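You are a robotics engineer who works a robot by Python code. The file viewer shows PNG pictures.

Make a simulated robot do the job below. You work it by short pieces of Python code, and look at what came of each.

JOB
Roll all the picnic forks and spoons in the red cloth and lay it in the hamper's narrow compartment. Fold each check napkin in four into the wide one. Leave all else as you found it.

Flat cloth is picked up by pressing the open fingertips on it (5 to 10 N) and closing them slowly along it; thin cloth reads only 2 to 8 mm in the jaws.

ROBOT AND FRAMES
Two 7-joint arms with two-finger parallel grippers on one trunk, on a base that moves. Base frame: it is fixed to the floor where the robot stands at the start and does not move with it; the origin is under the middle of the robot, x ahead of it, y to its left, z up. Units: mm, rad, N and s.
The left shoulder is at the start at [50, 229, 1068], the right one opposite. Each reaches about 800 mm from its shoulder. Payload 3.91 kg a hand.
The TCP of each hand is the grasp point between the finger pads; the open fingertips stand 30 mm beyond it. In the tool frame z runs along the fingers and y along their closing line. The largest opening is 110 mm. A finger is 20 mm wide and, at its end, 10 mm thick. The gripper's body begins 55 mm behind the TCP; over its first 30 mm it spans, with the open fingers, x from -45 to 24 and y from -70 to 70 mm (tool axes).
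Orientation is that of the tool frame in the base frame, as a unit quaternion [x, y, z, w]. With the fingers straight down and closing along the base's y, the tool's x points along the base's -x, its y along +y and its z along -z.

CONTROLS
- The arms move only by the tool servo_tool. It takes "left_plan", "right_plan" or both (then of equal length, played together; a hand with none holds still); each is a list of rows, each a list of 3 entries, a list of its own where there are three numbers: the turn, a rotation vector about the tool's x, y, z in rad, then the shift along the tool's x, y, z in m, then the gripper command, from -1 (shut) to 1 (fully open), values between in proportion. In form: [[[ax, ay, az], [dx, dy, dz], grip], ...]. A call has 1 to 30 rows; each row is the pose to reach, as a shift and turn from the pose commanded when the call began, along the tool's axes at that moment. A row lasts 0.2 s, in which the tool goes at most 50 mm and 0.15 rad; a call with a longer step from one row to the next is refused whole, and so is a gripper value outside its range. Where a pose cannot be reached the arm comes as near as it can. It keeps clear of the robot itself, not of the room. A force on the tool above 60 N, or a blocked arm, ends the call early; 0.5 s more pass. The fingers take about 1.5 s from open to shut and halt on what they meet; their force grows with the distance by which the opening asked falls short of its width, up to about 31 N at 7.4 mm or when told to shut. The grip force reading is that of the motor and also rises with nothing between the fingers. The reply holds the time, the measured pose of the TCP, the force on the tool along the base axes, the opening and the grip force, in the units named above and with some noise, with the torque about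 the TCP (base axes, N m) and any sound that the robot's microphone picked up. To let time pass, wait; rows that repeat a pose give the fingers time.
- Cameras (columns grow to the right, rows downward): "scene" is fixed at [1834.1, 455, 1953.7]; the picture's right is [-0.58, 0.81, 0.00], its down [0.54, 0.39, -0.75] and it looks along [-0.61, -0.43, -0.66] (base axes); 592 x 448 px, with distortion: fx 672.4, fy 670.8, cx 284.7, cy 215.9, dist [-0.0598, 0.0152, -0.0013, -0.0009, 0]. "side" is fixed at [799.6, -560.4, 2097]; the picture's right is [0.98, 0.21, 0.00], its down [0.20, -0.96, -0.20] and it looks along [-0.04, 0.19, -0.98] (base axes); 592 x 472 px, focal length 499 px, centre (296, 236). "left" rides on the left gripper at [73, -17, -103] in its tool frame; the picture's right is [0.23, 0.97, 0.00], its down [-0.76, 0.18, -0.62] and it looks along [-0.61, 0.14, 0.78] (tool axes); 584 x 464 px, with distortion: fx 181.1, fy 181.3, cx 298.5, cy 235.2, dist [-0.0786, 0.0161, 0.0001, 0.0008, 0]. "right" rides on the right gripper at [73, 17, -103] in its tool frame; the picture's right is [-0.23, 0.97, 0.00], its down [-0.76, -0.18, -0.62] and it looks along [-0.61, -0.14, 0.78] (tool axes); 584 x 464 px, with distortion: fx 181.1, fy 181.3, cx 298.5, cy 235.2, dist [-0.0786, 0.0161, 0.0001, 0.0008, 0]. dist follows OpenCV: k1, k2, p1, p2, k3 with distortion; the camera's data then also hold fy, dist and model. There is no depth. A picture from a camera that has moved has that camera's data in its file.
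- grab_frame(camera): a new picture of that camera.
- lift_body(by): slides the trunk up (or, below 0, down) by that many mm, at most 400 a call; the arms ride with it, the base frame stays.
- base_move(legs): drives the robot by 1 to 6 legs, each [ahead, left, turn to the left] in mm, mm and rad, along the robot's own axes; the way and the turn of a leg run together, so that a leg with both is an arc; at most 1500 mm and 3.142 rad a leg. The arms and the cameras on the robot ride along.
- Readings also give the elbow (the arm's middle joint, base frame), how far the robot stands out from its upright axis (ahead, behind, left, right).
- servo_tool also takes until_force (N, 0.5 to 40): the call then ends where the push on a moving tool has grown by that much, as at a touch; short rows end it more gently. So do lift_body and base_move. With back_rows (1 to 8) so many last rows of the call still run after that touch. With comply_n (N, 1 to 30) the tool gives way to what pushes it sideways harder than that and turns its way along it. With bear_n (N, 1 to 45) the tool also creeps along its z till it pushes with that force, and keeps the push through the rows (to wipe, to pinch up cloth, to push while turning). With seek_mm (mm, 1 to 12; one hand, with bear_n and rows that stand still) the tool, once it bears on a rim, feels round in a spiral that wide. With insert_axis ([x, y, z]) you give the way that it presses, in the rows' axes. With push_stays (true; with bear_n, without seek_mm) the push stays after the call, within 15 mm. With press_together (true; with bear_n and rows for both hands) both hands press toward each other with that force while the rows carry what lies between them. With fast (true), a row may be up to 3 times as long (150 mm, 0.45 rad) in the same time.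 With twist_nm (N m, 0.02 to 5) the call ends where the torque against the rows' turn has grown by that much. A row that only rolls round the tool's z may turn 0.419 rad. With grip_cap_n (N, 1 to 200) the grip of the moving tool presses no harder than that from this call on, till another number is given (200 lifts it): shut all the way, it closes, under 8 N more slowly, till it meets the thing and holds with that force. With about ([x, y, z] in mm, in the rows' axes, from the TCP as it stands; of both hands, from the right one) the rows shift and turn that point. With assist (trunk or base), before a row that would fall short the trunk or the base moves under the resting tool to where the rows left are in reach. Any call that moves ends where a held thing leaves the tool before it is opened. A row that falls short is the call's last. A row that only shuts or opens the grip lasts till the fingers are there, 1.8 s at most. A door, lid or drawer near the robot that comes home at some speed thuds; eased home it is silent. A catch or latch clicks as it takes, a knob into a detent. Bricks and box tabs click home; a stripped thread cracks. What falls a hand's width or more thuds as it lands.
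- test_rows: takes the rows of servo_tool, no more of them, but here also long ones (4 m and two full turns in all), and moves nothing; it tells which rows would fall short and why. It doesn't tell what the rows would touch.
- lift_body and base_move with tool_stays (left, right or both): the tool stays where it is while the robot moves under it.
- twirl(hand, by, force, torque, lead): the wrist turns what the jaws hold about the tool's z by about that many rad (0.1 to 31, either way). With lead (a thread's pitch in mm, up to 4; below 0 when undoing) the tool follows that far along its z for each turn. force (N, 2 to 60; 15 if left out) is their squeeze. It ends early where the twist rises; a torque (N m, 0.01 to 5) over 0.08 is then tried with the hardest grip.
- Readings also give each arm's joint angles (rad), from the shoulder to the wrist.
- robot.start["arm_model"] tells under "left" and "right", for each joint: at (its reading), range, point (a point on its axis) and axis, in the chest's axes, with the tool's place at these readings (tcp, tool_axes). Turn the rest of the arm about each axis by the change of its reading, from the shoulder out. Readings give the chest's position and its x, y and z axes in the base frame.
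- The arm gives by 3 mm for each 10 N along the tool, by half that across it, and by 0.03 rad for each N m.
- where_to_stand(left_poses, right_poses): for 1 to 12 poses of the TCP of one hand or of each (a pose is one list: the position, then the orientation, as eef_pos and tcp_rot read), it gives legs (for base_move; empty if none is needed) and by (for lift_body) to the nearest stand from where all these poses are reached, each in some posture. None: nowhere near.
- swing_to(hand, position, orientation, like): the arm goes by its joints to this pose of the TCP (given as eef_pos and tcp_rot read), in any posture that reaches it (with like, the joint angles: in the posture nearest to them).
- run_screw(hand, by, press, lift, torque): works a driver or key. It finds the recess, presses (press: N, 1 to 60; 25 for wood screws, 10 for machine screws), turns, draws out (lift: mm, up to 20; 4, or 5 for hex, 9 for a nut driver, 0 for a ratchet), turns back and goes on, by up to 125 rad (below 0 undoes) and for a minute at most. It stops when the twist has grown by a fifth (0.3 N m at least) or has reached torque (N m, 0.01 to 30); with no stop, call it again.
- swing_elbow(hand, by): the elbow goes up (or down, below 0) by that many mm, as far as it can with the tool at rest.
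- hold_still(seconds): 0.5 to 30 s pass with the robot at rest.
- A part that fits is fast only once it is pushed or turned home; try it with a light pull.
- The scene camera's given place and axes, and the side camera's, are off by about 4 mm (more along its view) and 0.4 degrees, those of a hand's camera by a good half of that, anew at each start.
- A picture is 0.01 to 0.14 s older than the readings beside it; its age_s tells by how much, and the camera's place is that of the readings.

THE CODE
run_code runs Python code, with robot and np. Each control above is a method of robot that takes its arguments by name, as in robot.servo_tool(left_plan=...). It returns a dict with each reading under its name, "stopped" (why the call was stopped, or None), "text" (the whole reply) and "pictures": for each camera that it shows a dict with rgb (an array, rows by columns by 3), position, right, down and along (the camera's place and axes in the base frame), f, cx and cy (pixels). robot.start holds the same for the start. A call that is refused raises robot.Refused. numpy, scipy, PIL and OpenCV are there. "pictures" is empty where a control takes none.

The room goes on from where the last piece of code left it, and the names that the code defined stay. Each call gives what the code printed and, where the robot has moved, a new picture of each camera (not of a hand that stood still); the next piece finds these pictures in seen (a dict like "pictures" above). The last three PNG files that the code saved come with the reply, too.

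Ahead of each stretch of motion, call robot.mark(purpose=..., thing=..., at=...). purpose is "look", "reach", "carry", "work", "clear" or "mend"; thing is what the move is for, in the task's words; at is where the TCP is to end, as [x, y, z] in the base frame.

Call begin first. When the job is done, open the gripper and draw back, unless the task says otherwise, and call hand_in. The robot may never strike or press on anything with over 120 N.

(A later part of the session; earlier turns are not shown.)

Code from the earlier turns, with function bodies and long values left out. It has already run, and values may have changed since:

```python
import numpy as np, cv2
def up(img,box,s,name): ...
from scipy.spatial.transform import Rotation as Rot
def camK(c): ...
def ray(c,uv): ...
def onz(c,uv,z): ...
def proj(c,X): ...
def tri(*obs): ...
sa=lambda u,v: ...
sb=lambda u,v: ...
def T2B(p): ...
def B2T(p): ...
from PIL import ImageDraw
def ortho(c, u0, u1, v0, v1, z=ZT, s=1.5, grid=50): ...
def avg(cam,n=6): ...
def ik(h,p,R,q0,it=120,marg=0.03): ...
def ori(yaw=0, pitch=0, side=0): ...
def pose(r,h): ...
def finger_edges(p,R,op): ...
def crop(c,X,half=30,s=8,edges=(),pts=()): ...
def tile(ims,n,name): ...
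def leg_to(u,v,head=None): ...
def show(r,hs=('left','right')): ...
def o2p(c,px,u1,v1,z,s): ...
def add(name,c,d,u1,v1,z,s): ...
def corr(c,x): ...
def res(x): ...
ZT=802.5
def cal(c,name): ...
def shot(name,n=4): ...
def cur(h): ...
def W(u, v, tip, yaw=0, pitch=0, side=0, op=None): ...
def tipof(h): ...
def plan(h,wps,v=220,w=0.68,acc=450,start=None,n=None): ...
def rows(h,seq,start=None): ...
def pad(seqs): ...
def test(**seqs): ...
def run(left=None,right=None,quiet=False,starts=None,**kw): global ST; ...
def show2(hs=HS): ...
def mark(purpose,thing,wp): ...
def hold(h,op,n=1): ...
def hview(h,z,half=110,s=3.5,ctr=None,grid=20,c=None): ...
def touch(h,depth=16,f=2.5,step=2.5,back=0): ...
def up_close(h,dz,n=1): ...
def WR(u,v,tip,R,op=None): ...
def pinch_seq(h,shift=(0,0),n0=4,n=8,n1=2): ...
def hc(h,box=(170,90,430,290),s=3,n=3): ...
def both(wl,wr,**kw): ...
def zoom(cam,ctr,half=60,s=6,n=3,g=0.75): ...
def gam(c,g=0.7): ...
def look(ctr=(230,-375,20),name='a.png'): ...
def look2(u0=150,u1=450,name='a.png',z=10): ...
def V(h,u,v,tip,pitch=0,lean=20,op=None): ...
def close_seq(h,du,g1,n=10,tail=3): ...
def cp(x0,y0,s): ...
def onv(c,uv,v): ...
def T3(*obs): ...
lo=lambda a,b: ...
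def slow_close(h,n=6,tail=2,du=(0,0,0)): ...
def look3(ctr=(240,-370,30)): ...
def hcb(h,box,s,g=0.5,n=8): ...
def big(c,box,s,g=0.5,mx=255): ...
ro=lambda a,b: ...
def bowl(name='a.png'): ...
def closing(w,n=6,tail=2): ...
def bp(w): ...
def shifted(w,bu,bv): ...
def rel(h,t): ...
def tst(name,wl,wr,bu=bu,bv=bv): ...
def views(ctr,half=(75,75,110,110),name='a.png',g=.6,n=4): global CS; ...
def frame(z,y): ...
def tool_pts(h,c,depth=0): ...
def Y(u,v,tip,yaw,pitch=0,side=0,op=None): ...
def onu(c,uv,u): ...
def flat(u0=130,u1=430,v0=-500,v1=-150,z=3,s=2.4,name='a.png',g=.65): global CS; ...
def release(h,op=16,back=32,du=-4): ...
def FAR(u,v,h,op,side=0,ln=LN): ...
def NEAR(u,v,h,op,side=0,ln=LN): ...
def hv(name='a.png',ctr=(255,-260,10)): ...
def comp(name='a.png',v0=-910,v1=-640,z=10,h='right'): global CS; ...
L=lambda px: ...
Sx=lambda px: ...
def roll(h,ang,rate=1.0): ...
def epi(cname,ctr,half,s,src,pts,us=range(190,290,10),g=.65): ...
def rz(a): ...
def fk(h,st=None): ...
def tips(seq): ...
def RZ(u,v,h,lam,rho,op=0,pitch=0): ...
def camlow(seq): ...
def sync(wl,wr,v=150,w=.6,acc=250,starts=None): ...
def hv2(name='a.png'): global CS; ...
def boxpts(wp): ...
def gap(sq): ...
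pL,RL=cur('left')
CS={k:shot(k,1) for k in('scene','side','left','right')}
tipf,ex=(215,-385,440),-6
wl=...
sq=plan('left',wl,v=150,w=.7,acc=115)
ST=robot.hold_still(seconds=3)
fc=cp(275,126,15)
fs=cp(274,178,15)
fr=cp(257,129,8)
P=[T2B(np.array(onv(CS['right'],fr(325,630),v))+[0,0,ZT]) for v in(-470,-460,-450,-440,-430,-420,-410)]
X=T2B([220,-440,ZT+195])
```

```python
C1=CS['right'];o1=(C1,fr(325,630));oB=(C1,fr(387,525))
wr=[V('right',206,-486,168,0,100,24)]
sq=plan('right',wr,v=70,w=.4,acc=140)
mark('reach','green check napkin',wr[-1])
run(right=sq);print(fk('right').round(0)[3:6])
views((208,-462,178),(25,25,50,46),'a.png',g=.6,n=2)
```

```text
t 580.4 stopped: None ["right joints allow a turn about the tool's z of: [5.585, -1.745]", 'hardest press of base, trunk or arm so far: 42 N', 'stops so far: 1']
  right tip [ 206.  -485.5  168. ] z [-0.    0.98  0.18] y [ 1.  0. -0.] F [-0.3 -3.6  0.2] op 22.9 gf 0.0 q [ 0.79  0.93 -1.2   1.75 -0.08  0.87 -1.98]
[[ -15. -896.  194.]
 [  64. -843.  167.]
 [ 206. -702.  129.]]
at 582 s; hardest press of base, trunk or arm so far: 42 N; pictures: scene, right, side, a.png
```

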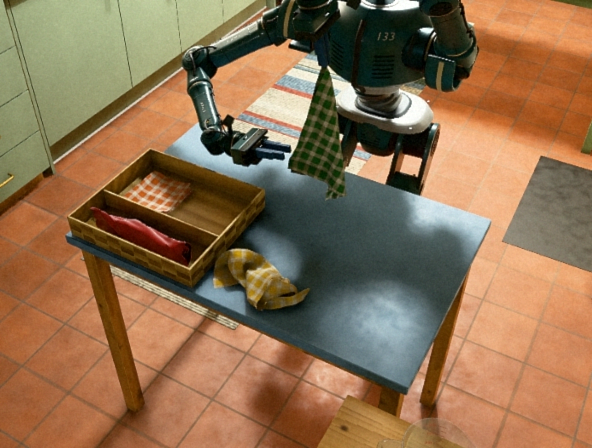

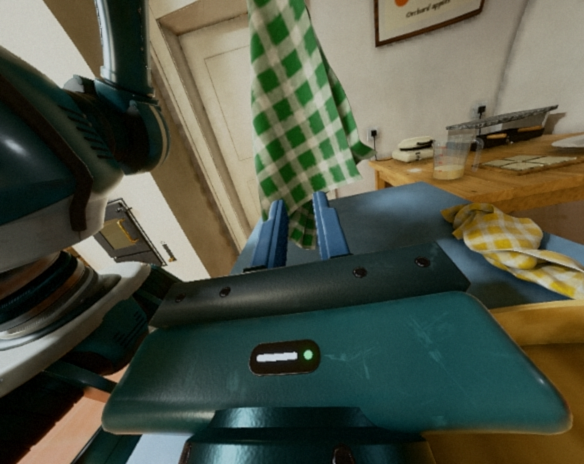

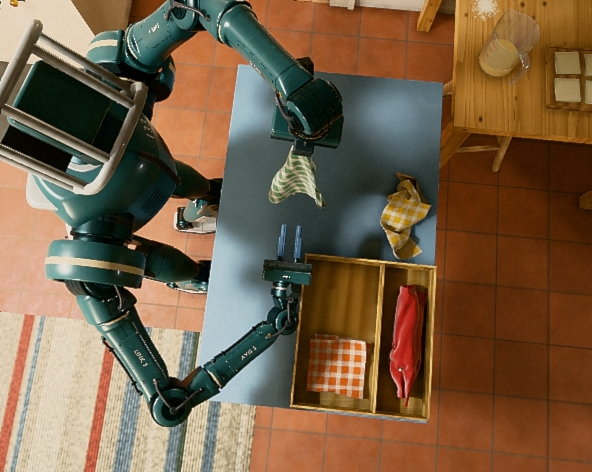

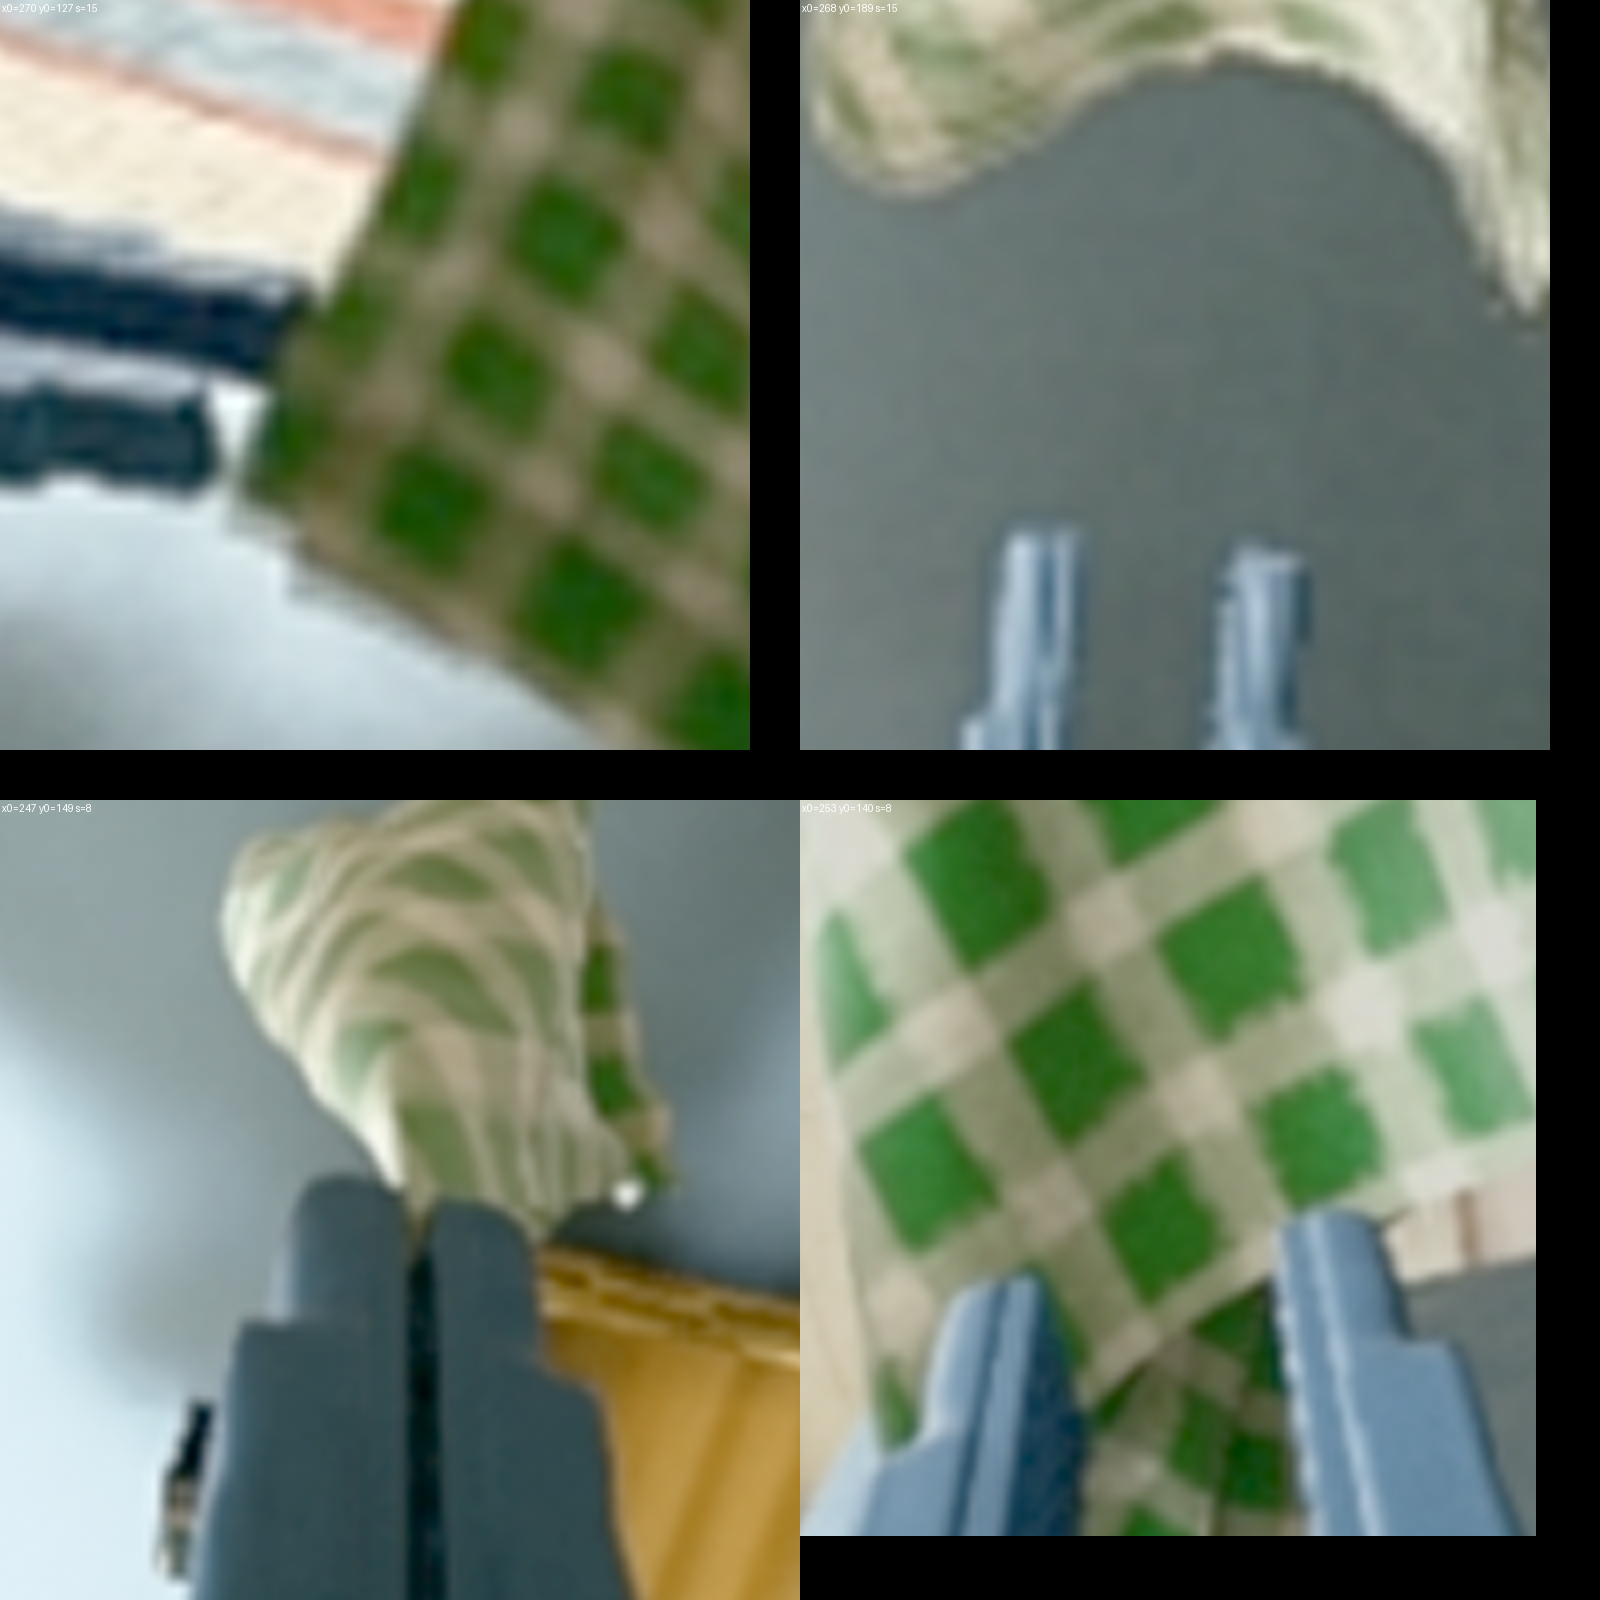

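```python
def film(n=8,dt=.5,ctr=(215,-410,220),half=45,cam='side',s=5,name='a.png'):
    global ST
    ims=[];X=T2B([ctr[0],ctr[1],ZT+ctr[2]])
    for i in range(n):
        c=shot(cam,1);im=crop(gam(c,.7),X,half,s);ImageDraw.Draw(im).text((2,14),str(ST['time']),fill=(255,255,0));ims.append(im)
        if i<n-1: ST=robot.hold_still(seconds=dt)
    tile(ims,4,name)
ST=robot.hold_still(seconds=4)
film()
```

```text
at 591 s; hardest press of base, trunk or arm so far: 42 N; pictures: scene, side, a.png
```

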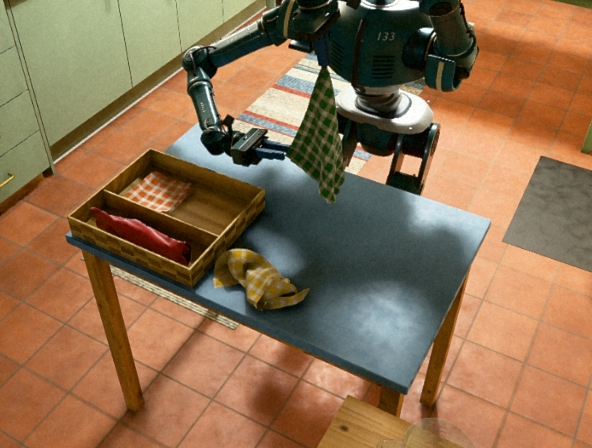

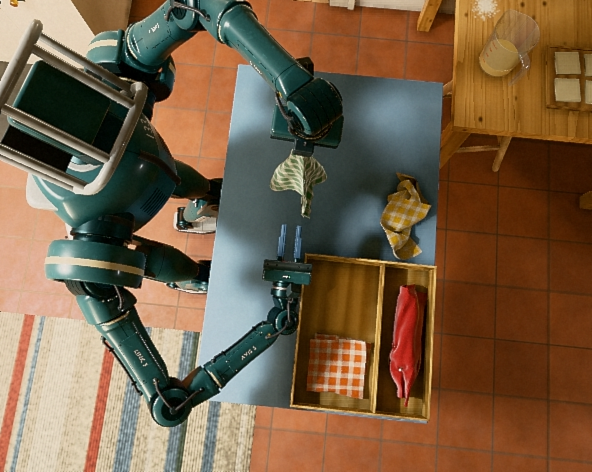

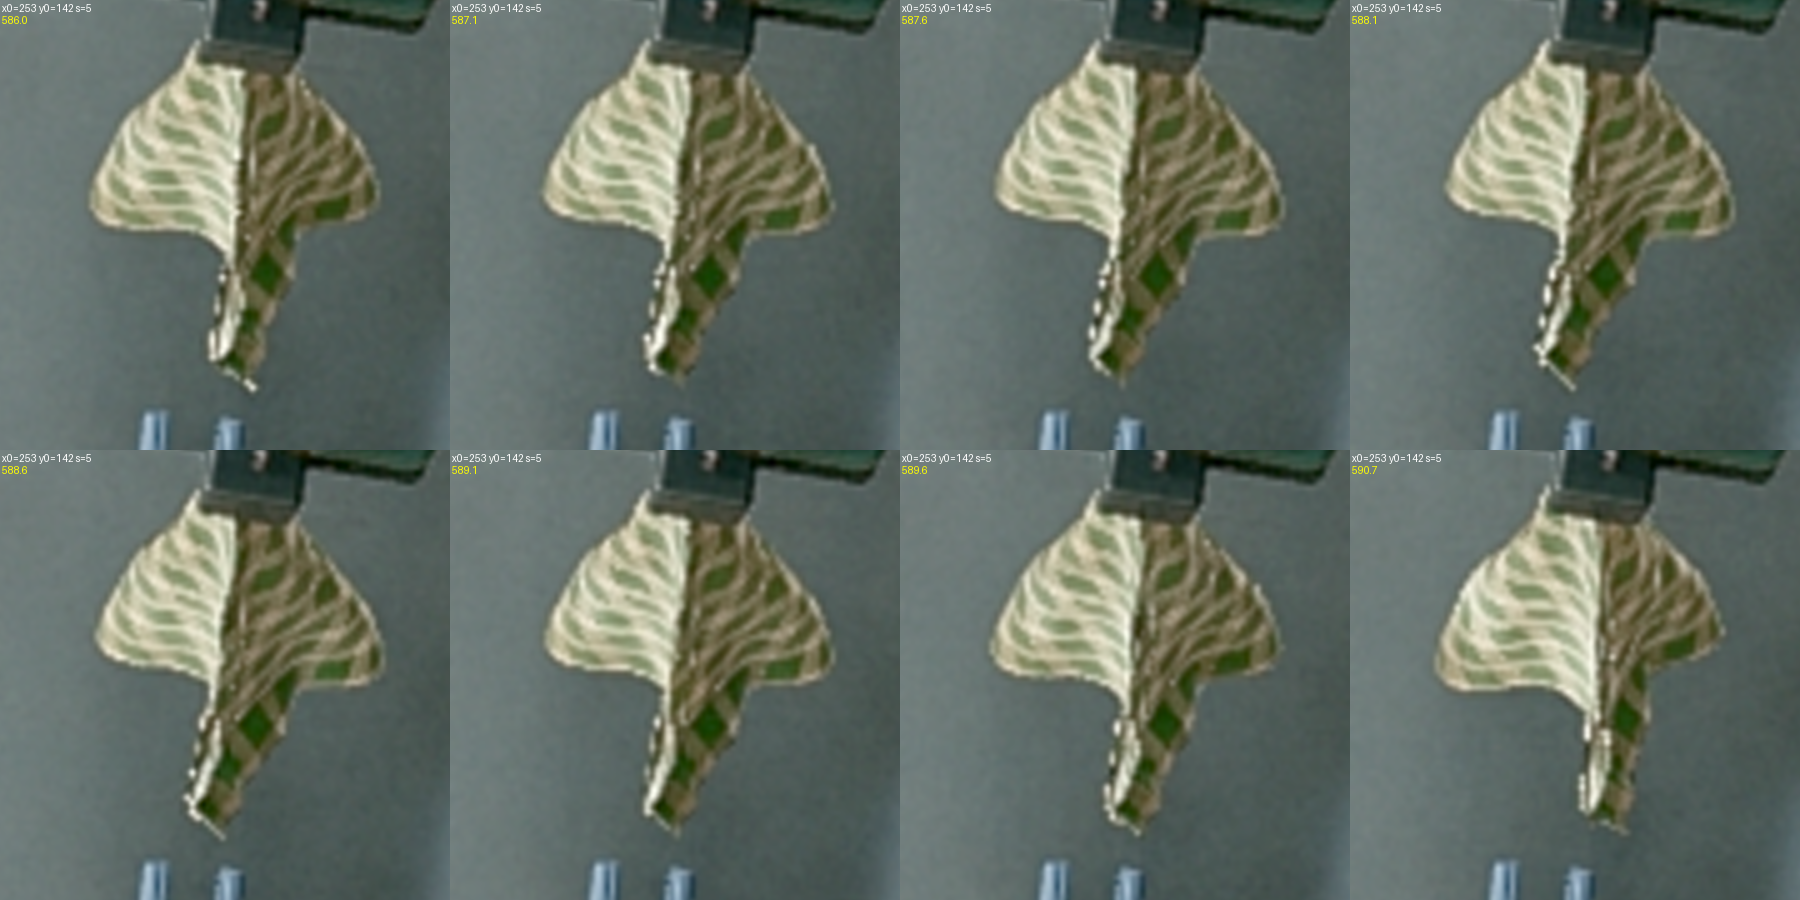

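```python
ST=robot.hold_still(seconds=12)
film(8,.8)
```

```text
at 611 s; hardest press of base, trunk or arm so far: 42 N; pictures: scene, side, a.png
```

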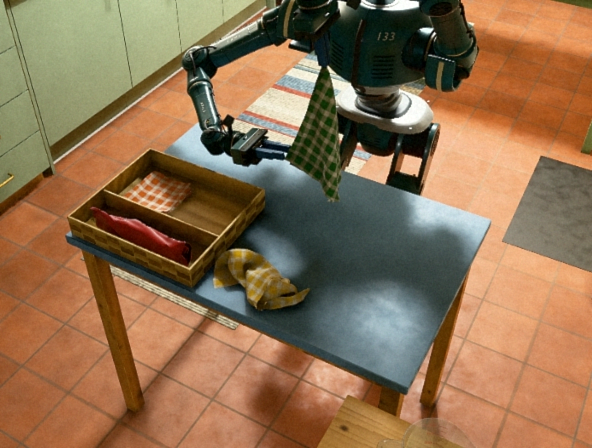

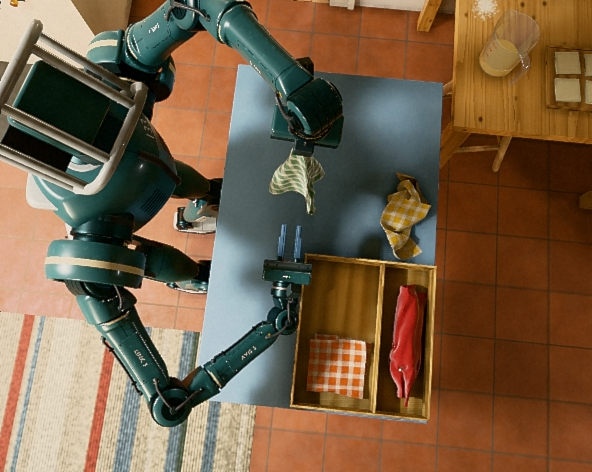

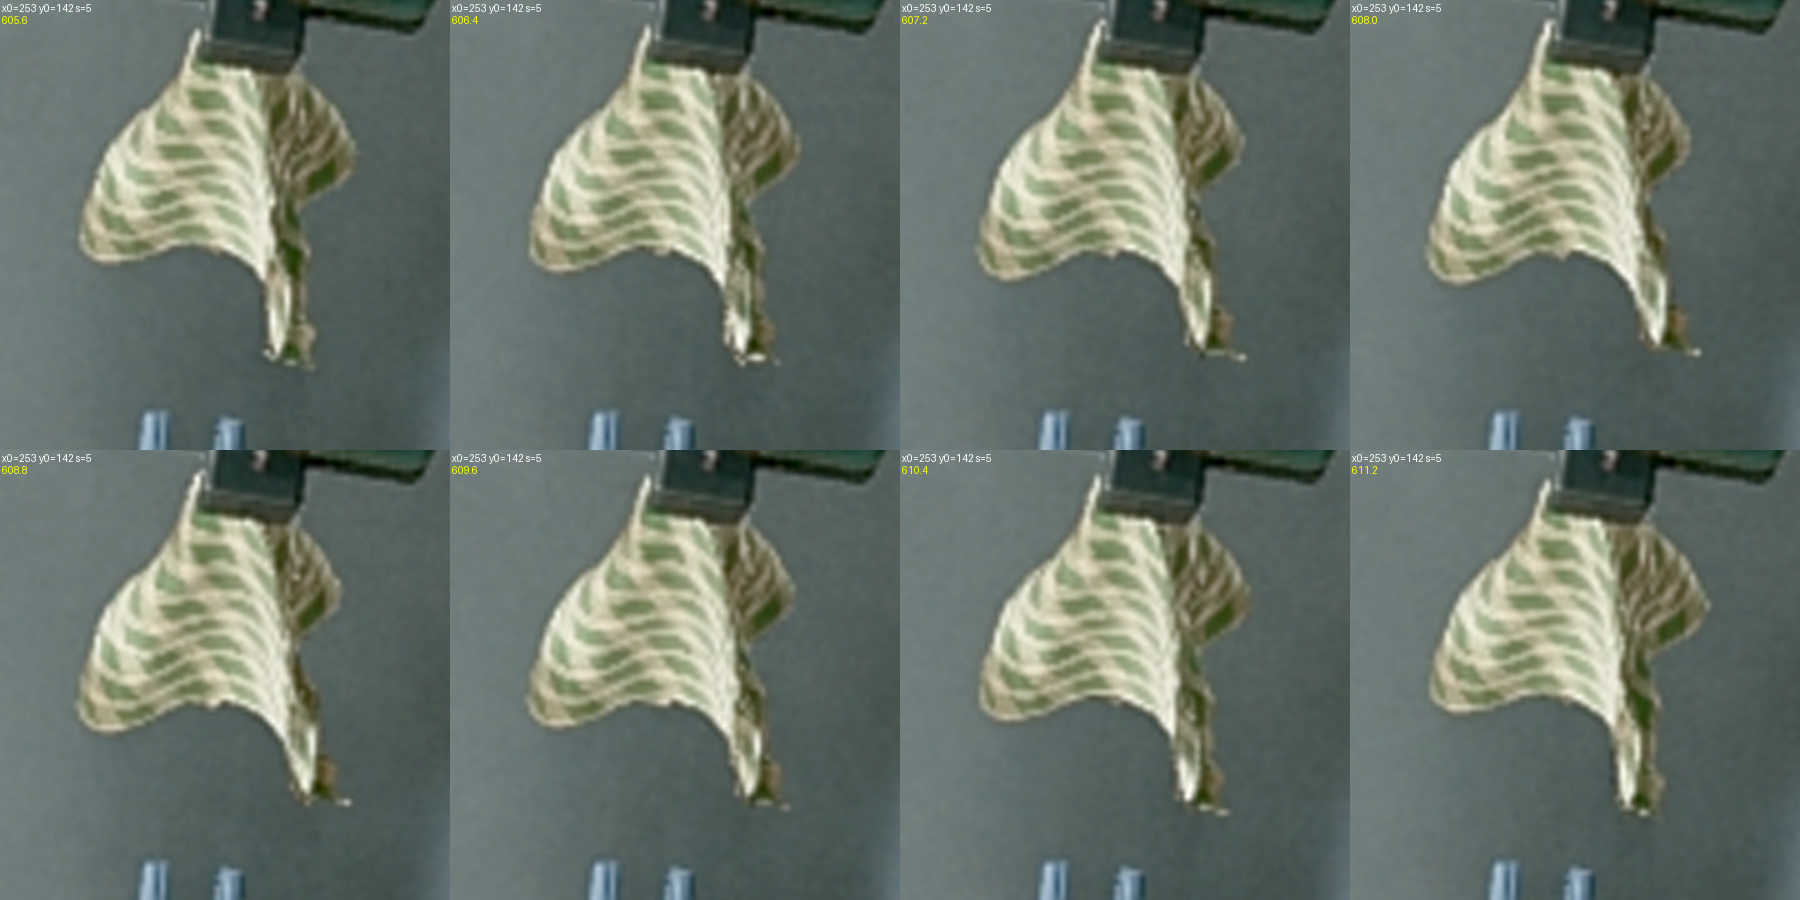

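```python
wr=[V('right',221,-484,168,0,100,24)]
sq=plan('right',wr,v=30,w=.4,acc=60)
mark('reach','green check napkin',wr[-1])
run(right=sq)
ST=robot.hold_still(seconds=max(.5,614.2-ST['time']));print(ST['time'])
views((222,-462,178),(25,25,50,46),'a.png',g=.6,n=1)
```

```text
t 612.3 stopped: None ["right joints allow a turn about the tool's z of: [5.585, -1.745]", 'hardest press of base, trunk or arm so far: 42 N', 'stops so far: 1']
  right tip [ 221.  -484.5  167.7] z [-0.    0.99  0.17] y [1. 0. 0.] F [-0.4 -4.   0.3] op 22.9 gf 0.1 q [ 0.82  0.9  -1.2   1.7  -0.09  0.89 -1.96]
614.2
at 614 s; hardest press of base, trunk or arm so far: 42 N; pictures: scene, right, side, a.png
```

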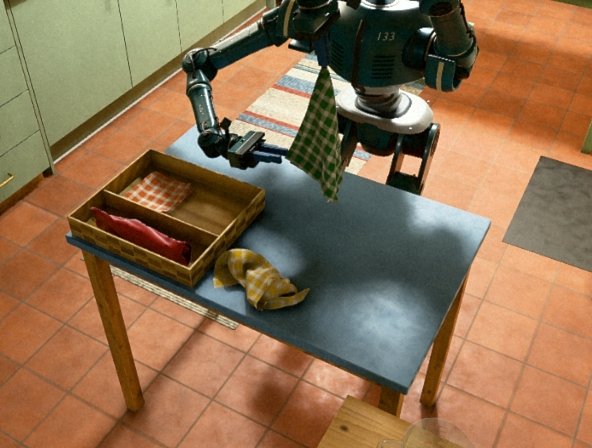

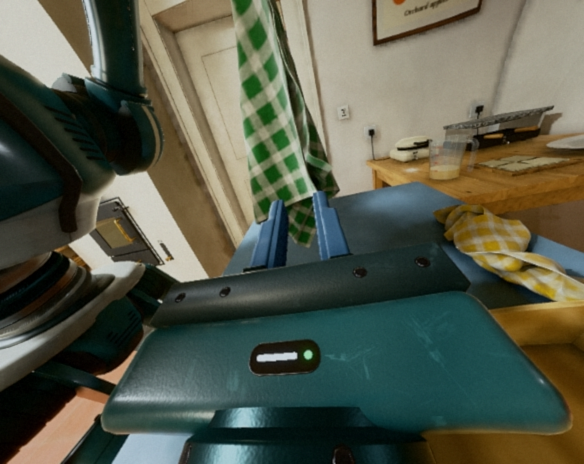

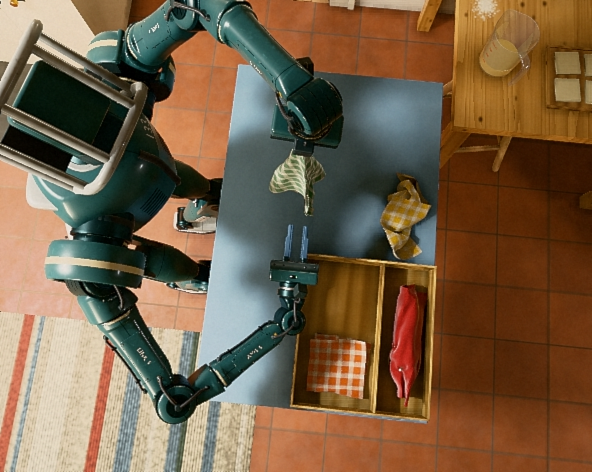

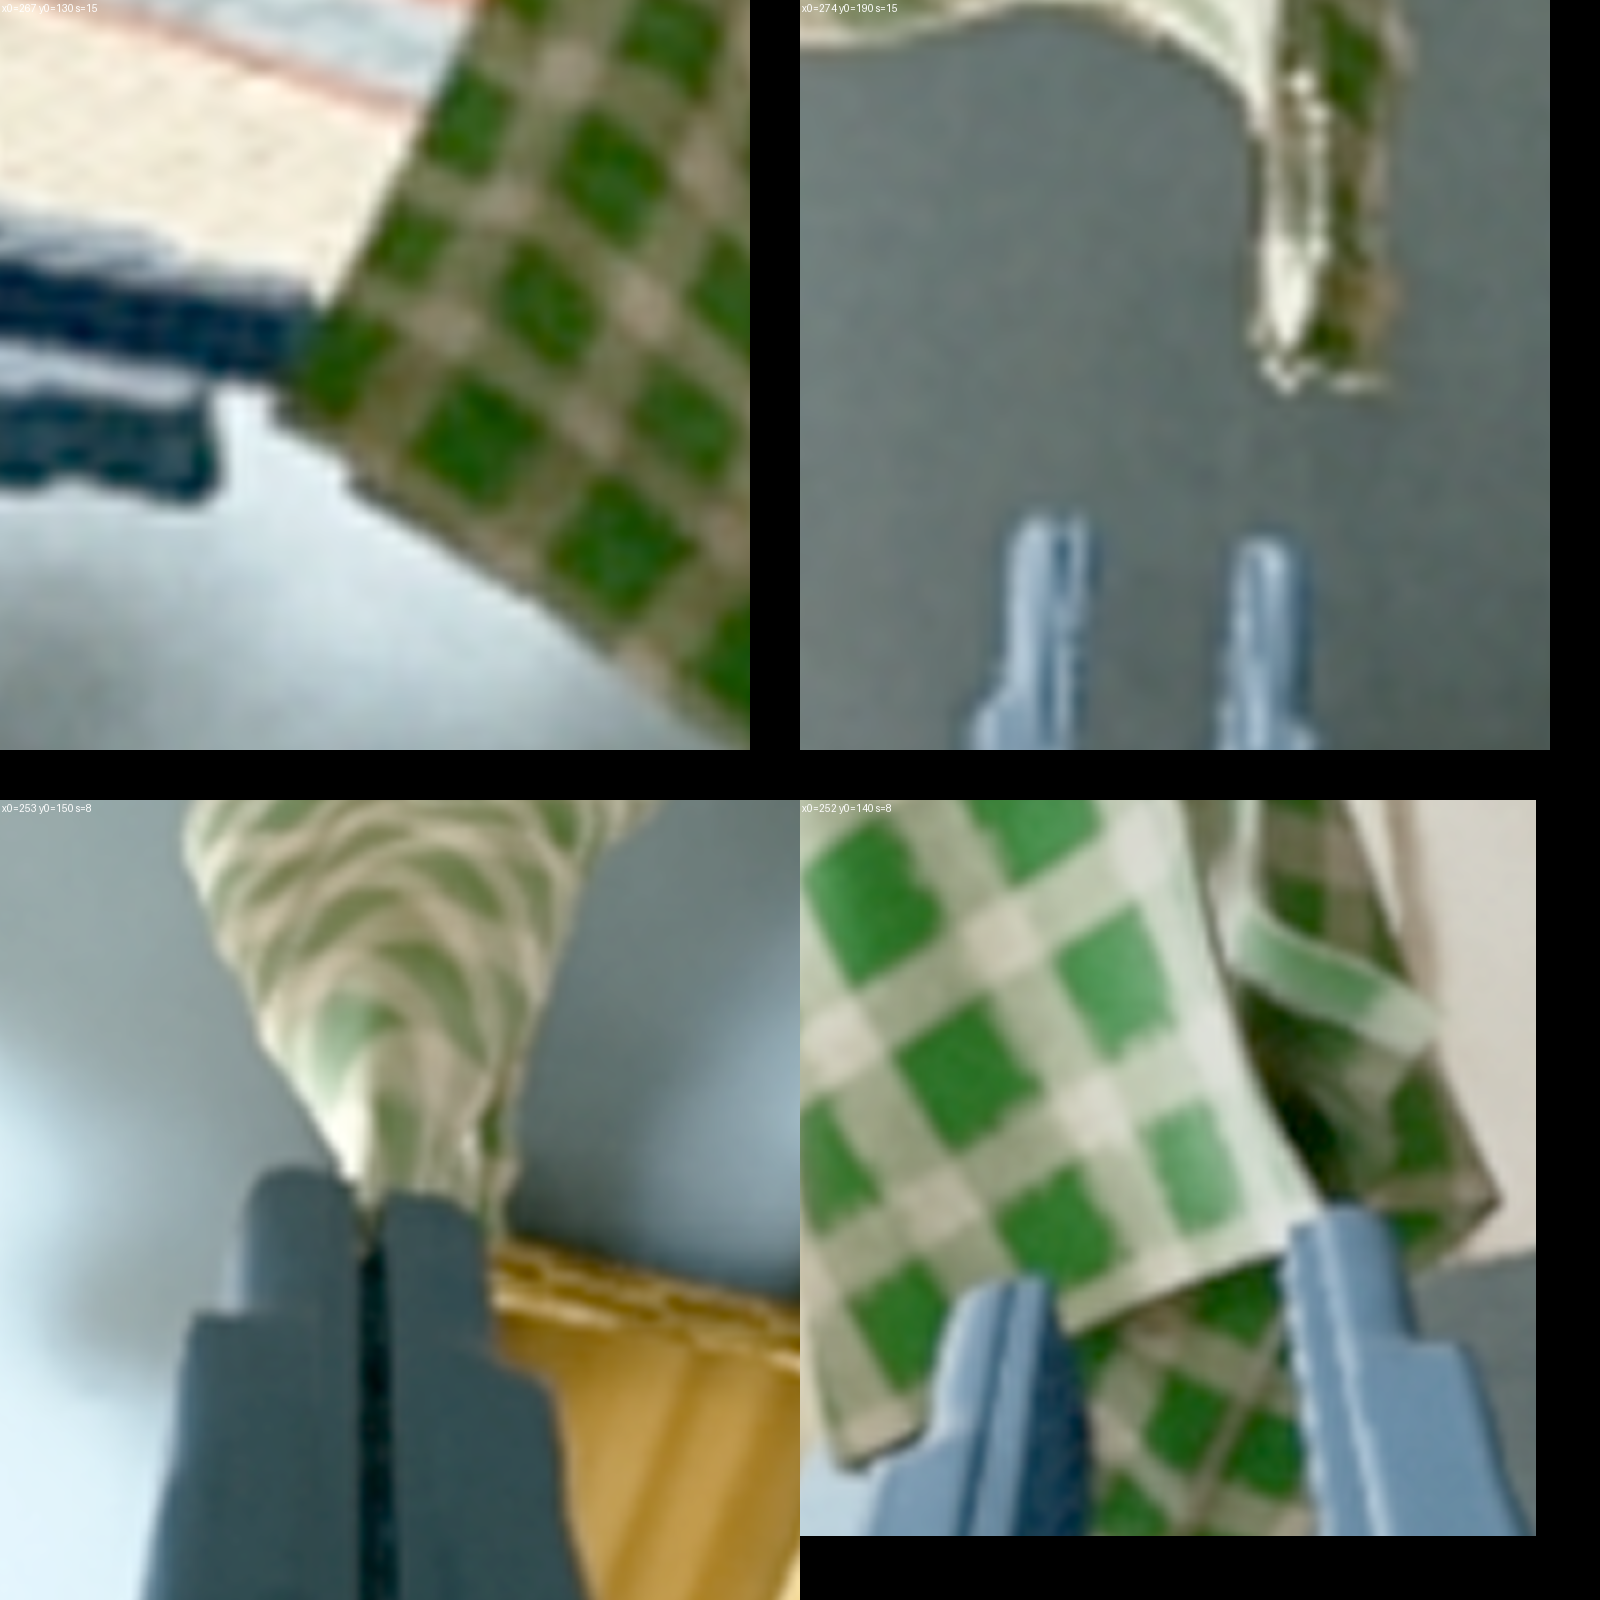

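```python
fc=cp(267,130,15);fs=cp(274,190,15);fr=cp(252,140,8)
print('D',T3((CS['scene'],fc(345,485)),(CS['right'],fr(535,430))),T3((CS['scene'],fc(345,485)),(CS['side'],fs(487,390)),(CS['right'],fr(535,430))))
print('B',T3((CS['scene'],fc(272,418)),(CS['side'],fs(590,385)),(CS['right'],fr(640,215))))
print('kink',T3((CS['side'],fs(480,345)),(CS['right'],fr(430,165))))
print('Bhem',T3((CS['scene'],fc(400,478)),(CS['right'],fr(615,270))))
print('Dbot',T3((CS['scene'],fc(535,600)),(CS['right'],fr(455,465))))
print('tip',T3((CS['scene'],fc(215,445)),(CS['side'],fs(462,540)),(CS['right'],fr(525,450))),tipof('right'))
```

```text
D (array([ 239.1, -459.7,  167.5]), [0.7, 0.7]) (array([ 238.7, -459.8,  167.4]), [0.5, 0.5, 0.9])
B (array([ 254.3, -463.7,  189.7]), [0.6, 0.9, 0.7])
kink (array([ 235.1, -460.7,  198.8]), [1.5, 1.5])
Bhem (array([ 251.4, -443.8,  181.6]), [2.0, 2.0])
Dbot (array([ 229.6, -428. ,  153.2]), [2.6, 2.6])
tip (array([ 238.1, -483.4,  169.9]), [2.4, 1.7, 2.2]) [ 221.03 -484.72  167.72]
at 614 s; hardest press of base, trunk or arm so far: 42 N; pictures: none, as the robot has not moved
```

```python
wr=[V('right',234,-472,168,0,100,24),V('right',234.5,-441,171,0,100,23)]
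sq=plan('right',wr,v=70,w=.4,acc=200)
mark('reach','green check napkin',wr[-1])
run(right=sq+[sq[-1]]+closing(wr[-1],2,3))
views((234,-450,178),(25,25,50,60),'a.png',g=.6,n=1)
```

```text
t 617.1 stopped: None ["right joints allow a turn about the tool's z of: [5.76, -1.745]", 'hardest press of base, trunk or arm so far: 42 N', 'stops so far: 1']
  right tip [ 234.  -440.4  171.5] z [-0.    0.98  0.17] y [1. 0. 0.] F [-0.2 -3.7  0.1] op 1.8 gf 31.2 q [ 0.86  0.78 -1.22  1.66 -0.13  0.81 -1.92]
at 617 s; hardest press of base, trunk or arm so far: 42 N; pictures: scene, right, side, a.png
```

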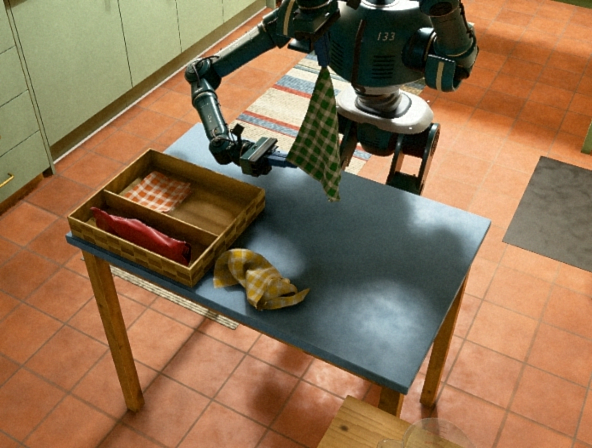

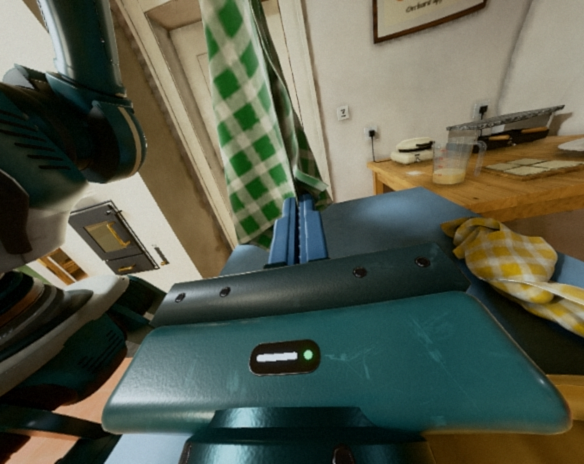

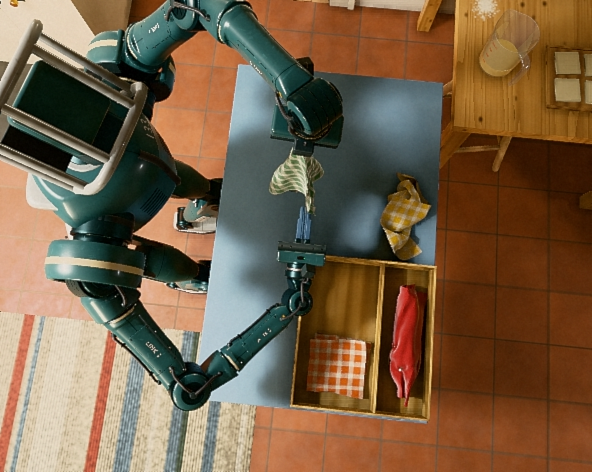

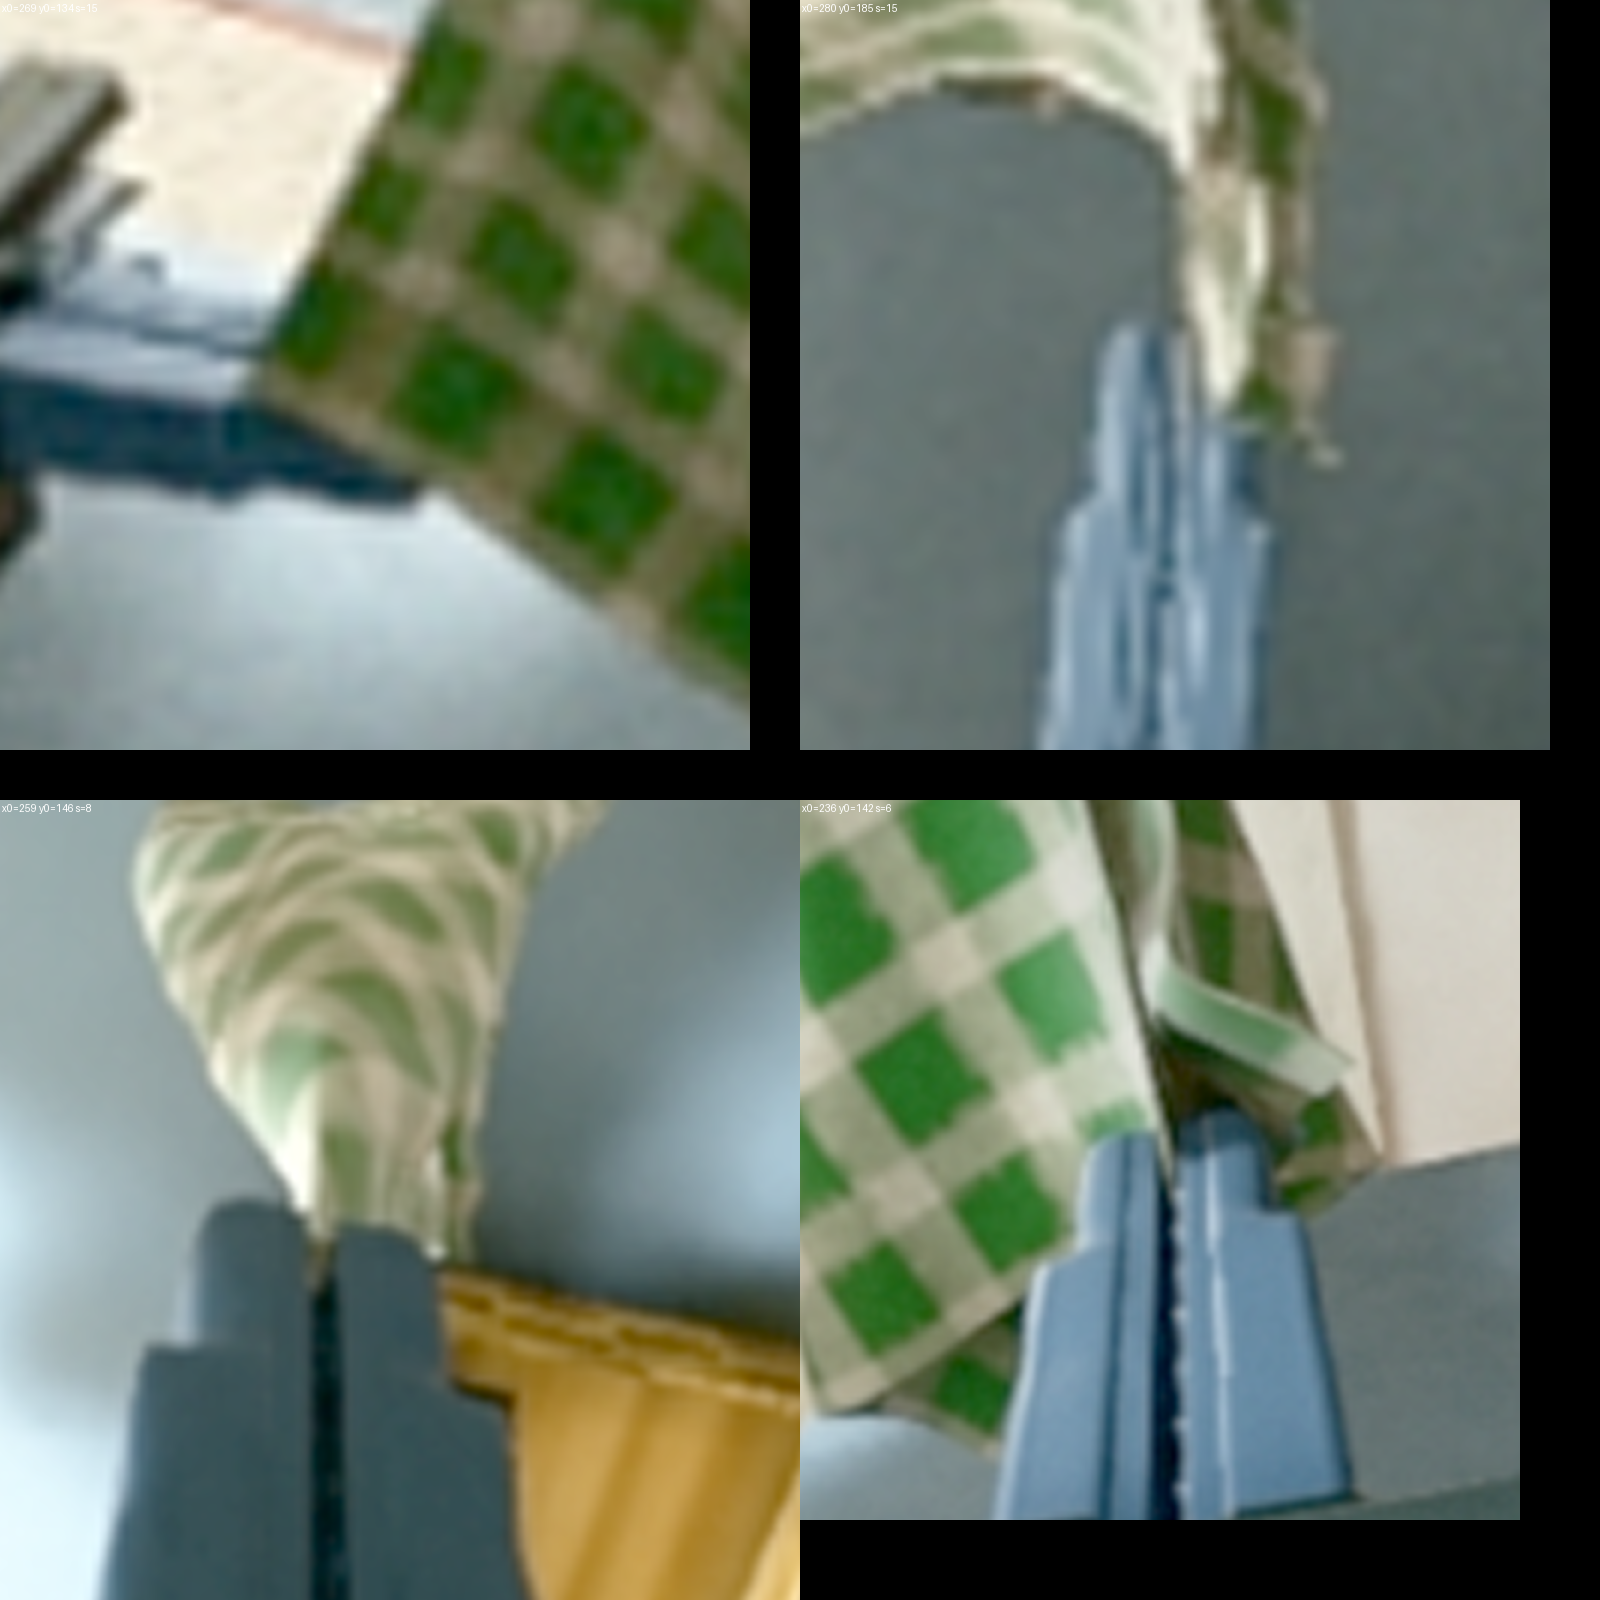

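```python
def LZ(u,v,h,lam,rho,op=0,pitch=0):
    l=np.radians(lam);r=np.radians(rho);z=np.array([0,-np.sin(l),-np.cos(l)]);x=np.cos(r)*np.array([1.,0,0])+np.sin(r)*np.array([0,np.cos(l),-np.sin(l)])
    R=Rot.from_euler('y',-pitch,degrees=True).as_matrix()@np.stack([x,np.cross(z,x),z],1);return WR(u,v,h,R,op)
wl=[LZ(205,-300,440,10,86),LZ(180,-215,385,35,82),LZ(160,-183,318,52,78)]
wr=[V('right',212,-448,235,0,75,0),V('right',183,-450,285,0,47,0),V('right',160,-445,305,0,26,0)]
sq=sync(wl,wr,v=140,w=.55,acc=170)
tl,tr=tips(sq['left']),tips(sq['right']);print(np.linalg.norm(tl-tr,axis=1).round(0));print(np.c_[tl,tr].round(0)[::2])
test(**sq)
```

```text
[272. 266. 260. 254. 253. 253. 252. 252. 253. 255. 257. 259. 261. 262.
 262.]
[[ 215. -379.  440.  233. -441.  176.]
 [ 212. -351.  440.  226. -444.  199.]
 [ 207. -310.  440.  215. -448.  228.]
 [ 198. -270.  431.  203. -449.  254.]
 [ 187. -232.  403.  190. -450.  275.]
 [ 175. -205.  371.  177. -450.  291.]
 [ 165. -188.  336.  165. -447.  302.]
 [ 160. -183.  318.  160. -445.  305.]]
15 rows: every row is in reach
at 617 s; hardest press of base, trunk or arm so far: 42 N; pictures: scene, side
```

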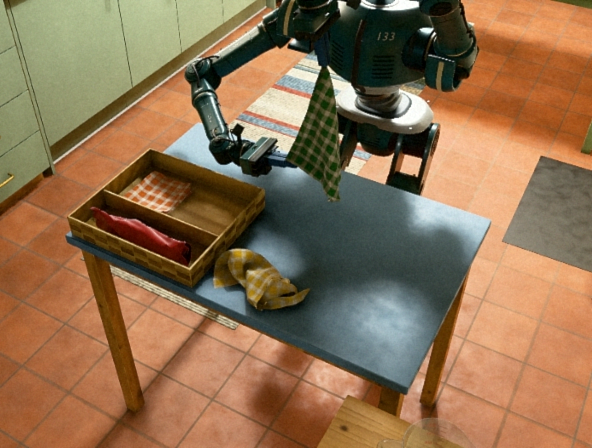

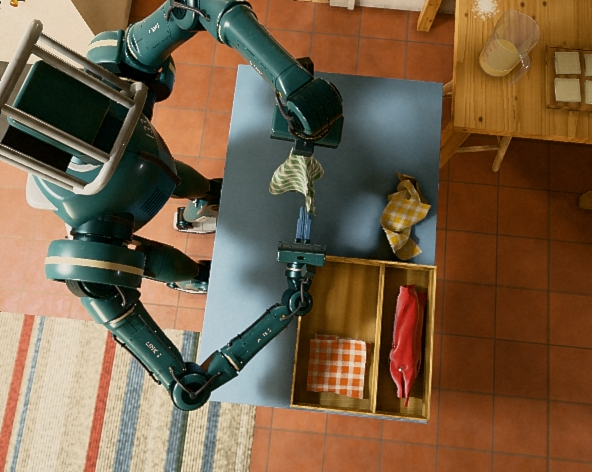

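```python
mark('work','green check napkin',wl[-1])
run(**sq);print(fk('right').round(0)[3:6],fk('left').round(0)[3:6])
ST=robot.hold_still(seconds=1)
views((160,-315,170),(80,90,130,130),'a.png',g=.6,n=1)
```

```text
t 620.6 stopped: None ["left joints allow a turn about the tool's z of: [4.887, -1.222]", "right joints allow a turn about the tool's z of: [4.014, -2.793]", 'hardest press of base, trunk or arm so far: 42 N', 'stops so far: 1']
  left tip [ 158.6 -182.9  318.8] z [ 0.   -0.78 -0.62] y [ 0.98 -0.13  0.16] F [-0.1 -0.9  1.5] op 1.0 gf 30.6 q [ 2.41  1.4  -2.08  1.88 -0.56  1.39  1.87]
  right tip [ 160.1 -446.   304.7] z [ 0.    0.44 -0.9 ] y [ 1. -0.  0.] F [-0.1 -0.7  0. ] op 1.8 gf 30.6 q [ 2.32  0.6  -1.87  1.92 -0.78  1.1  -0.41]
[[  38. -817.  505.]
 [  87. -733.  512.]
 [ 160. -543.  502.]] [[-107.  103.  374.]
 [ -17.   79.  403.]
 [ 158.  -12.  456.]]
at 623 s; hardest press of base, trunk or arm so far: 42 N; pictures: scene, right, left, side, a.png
```

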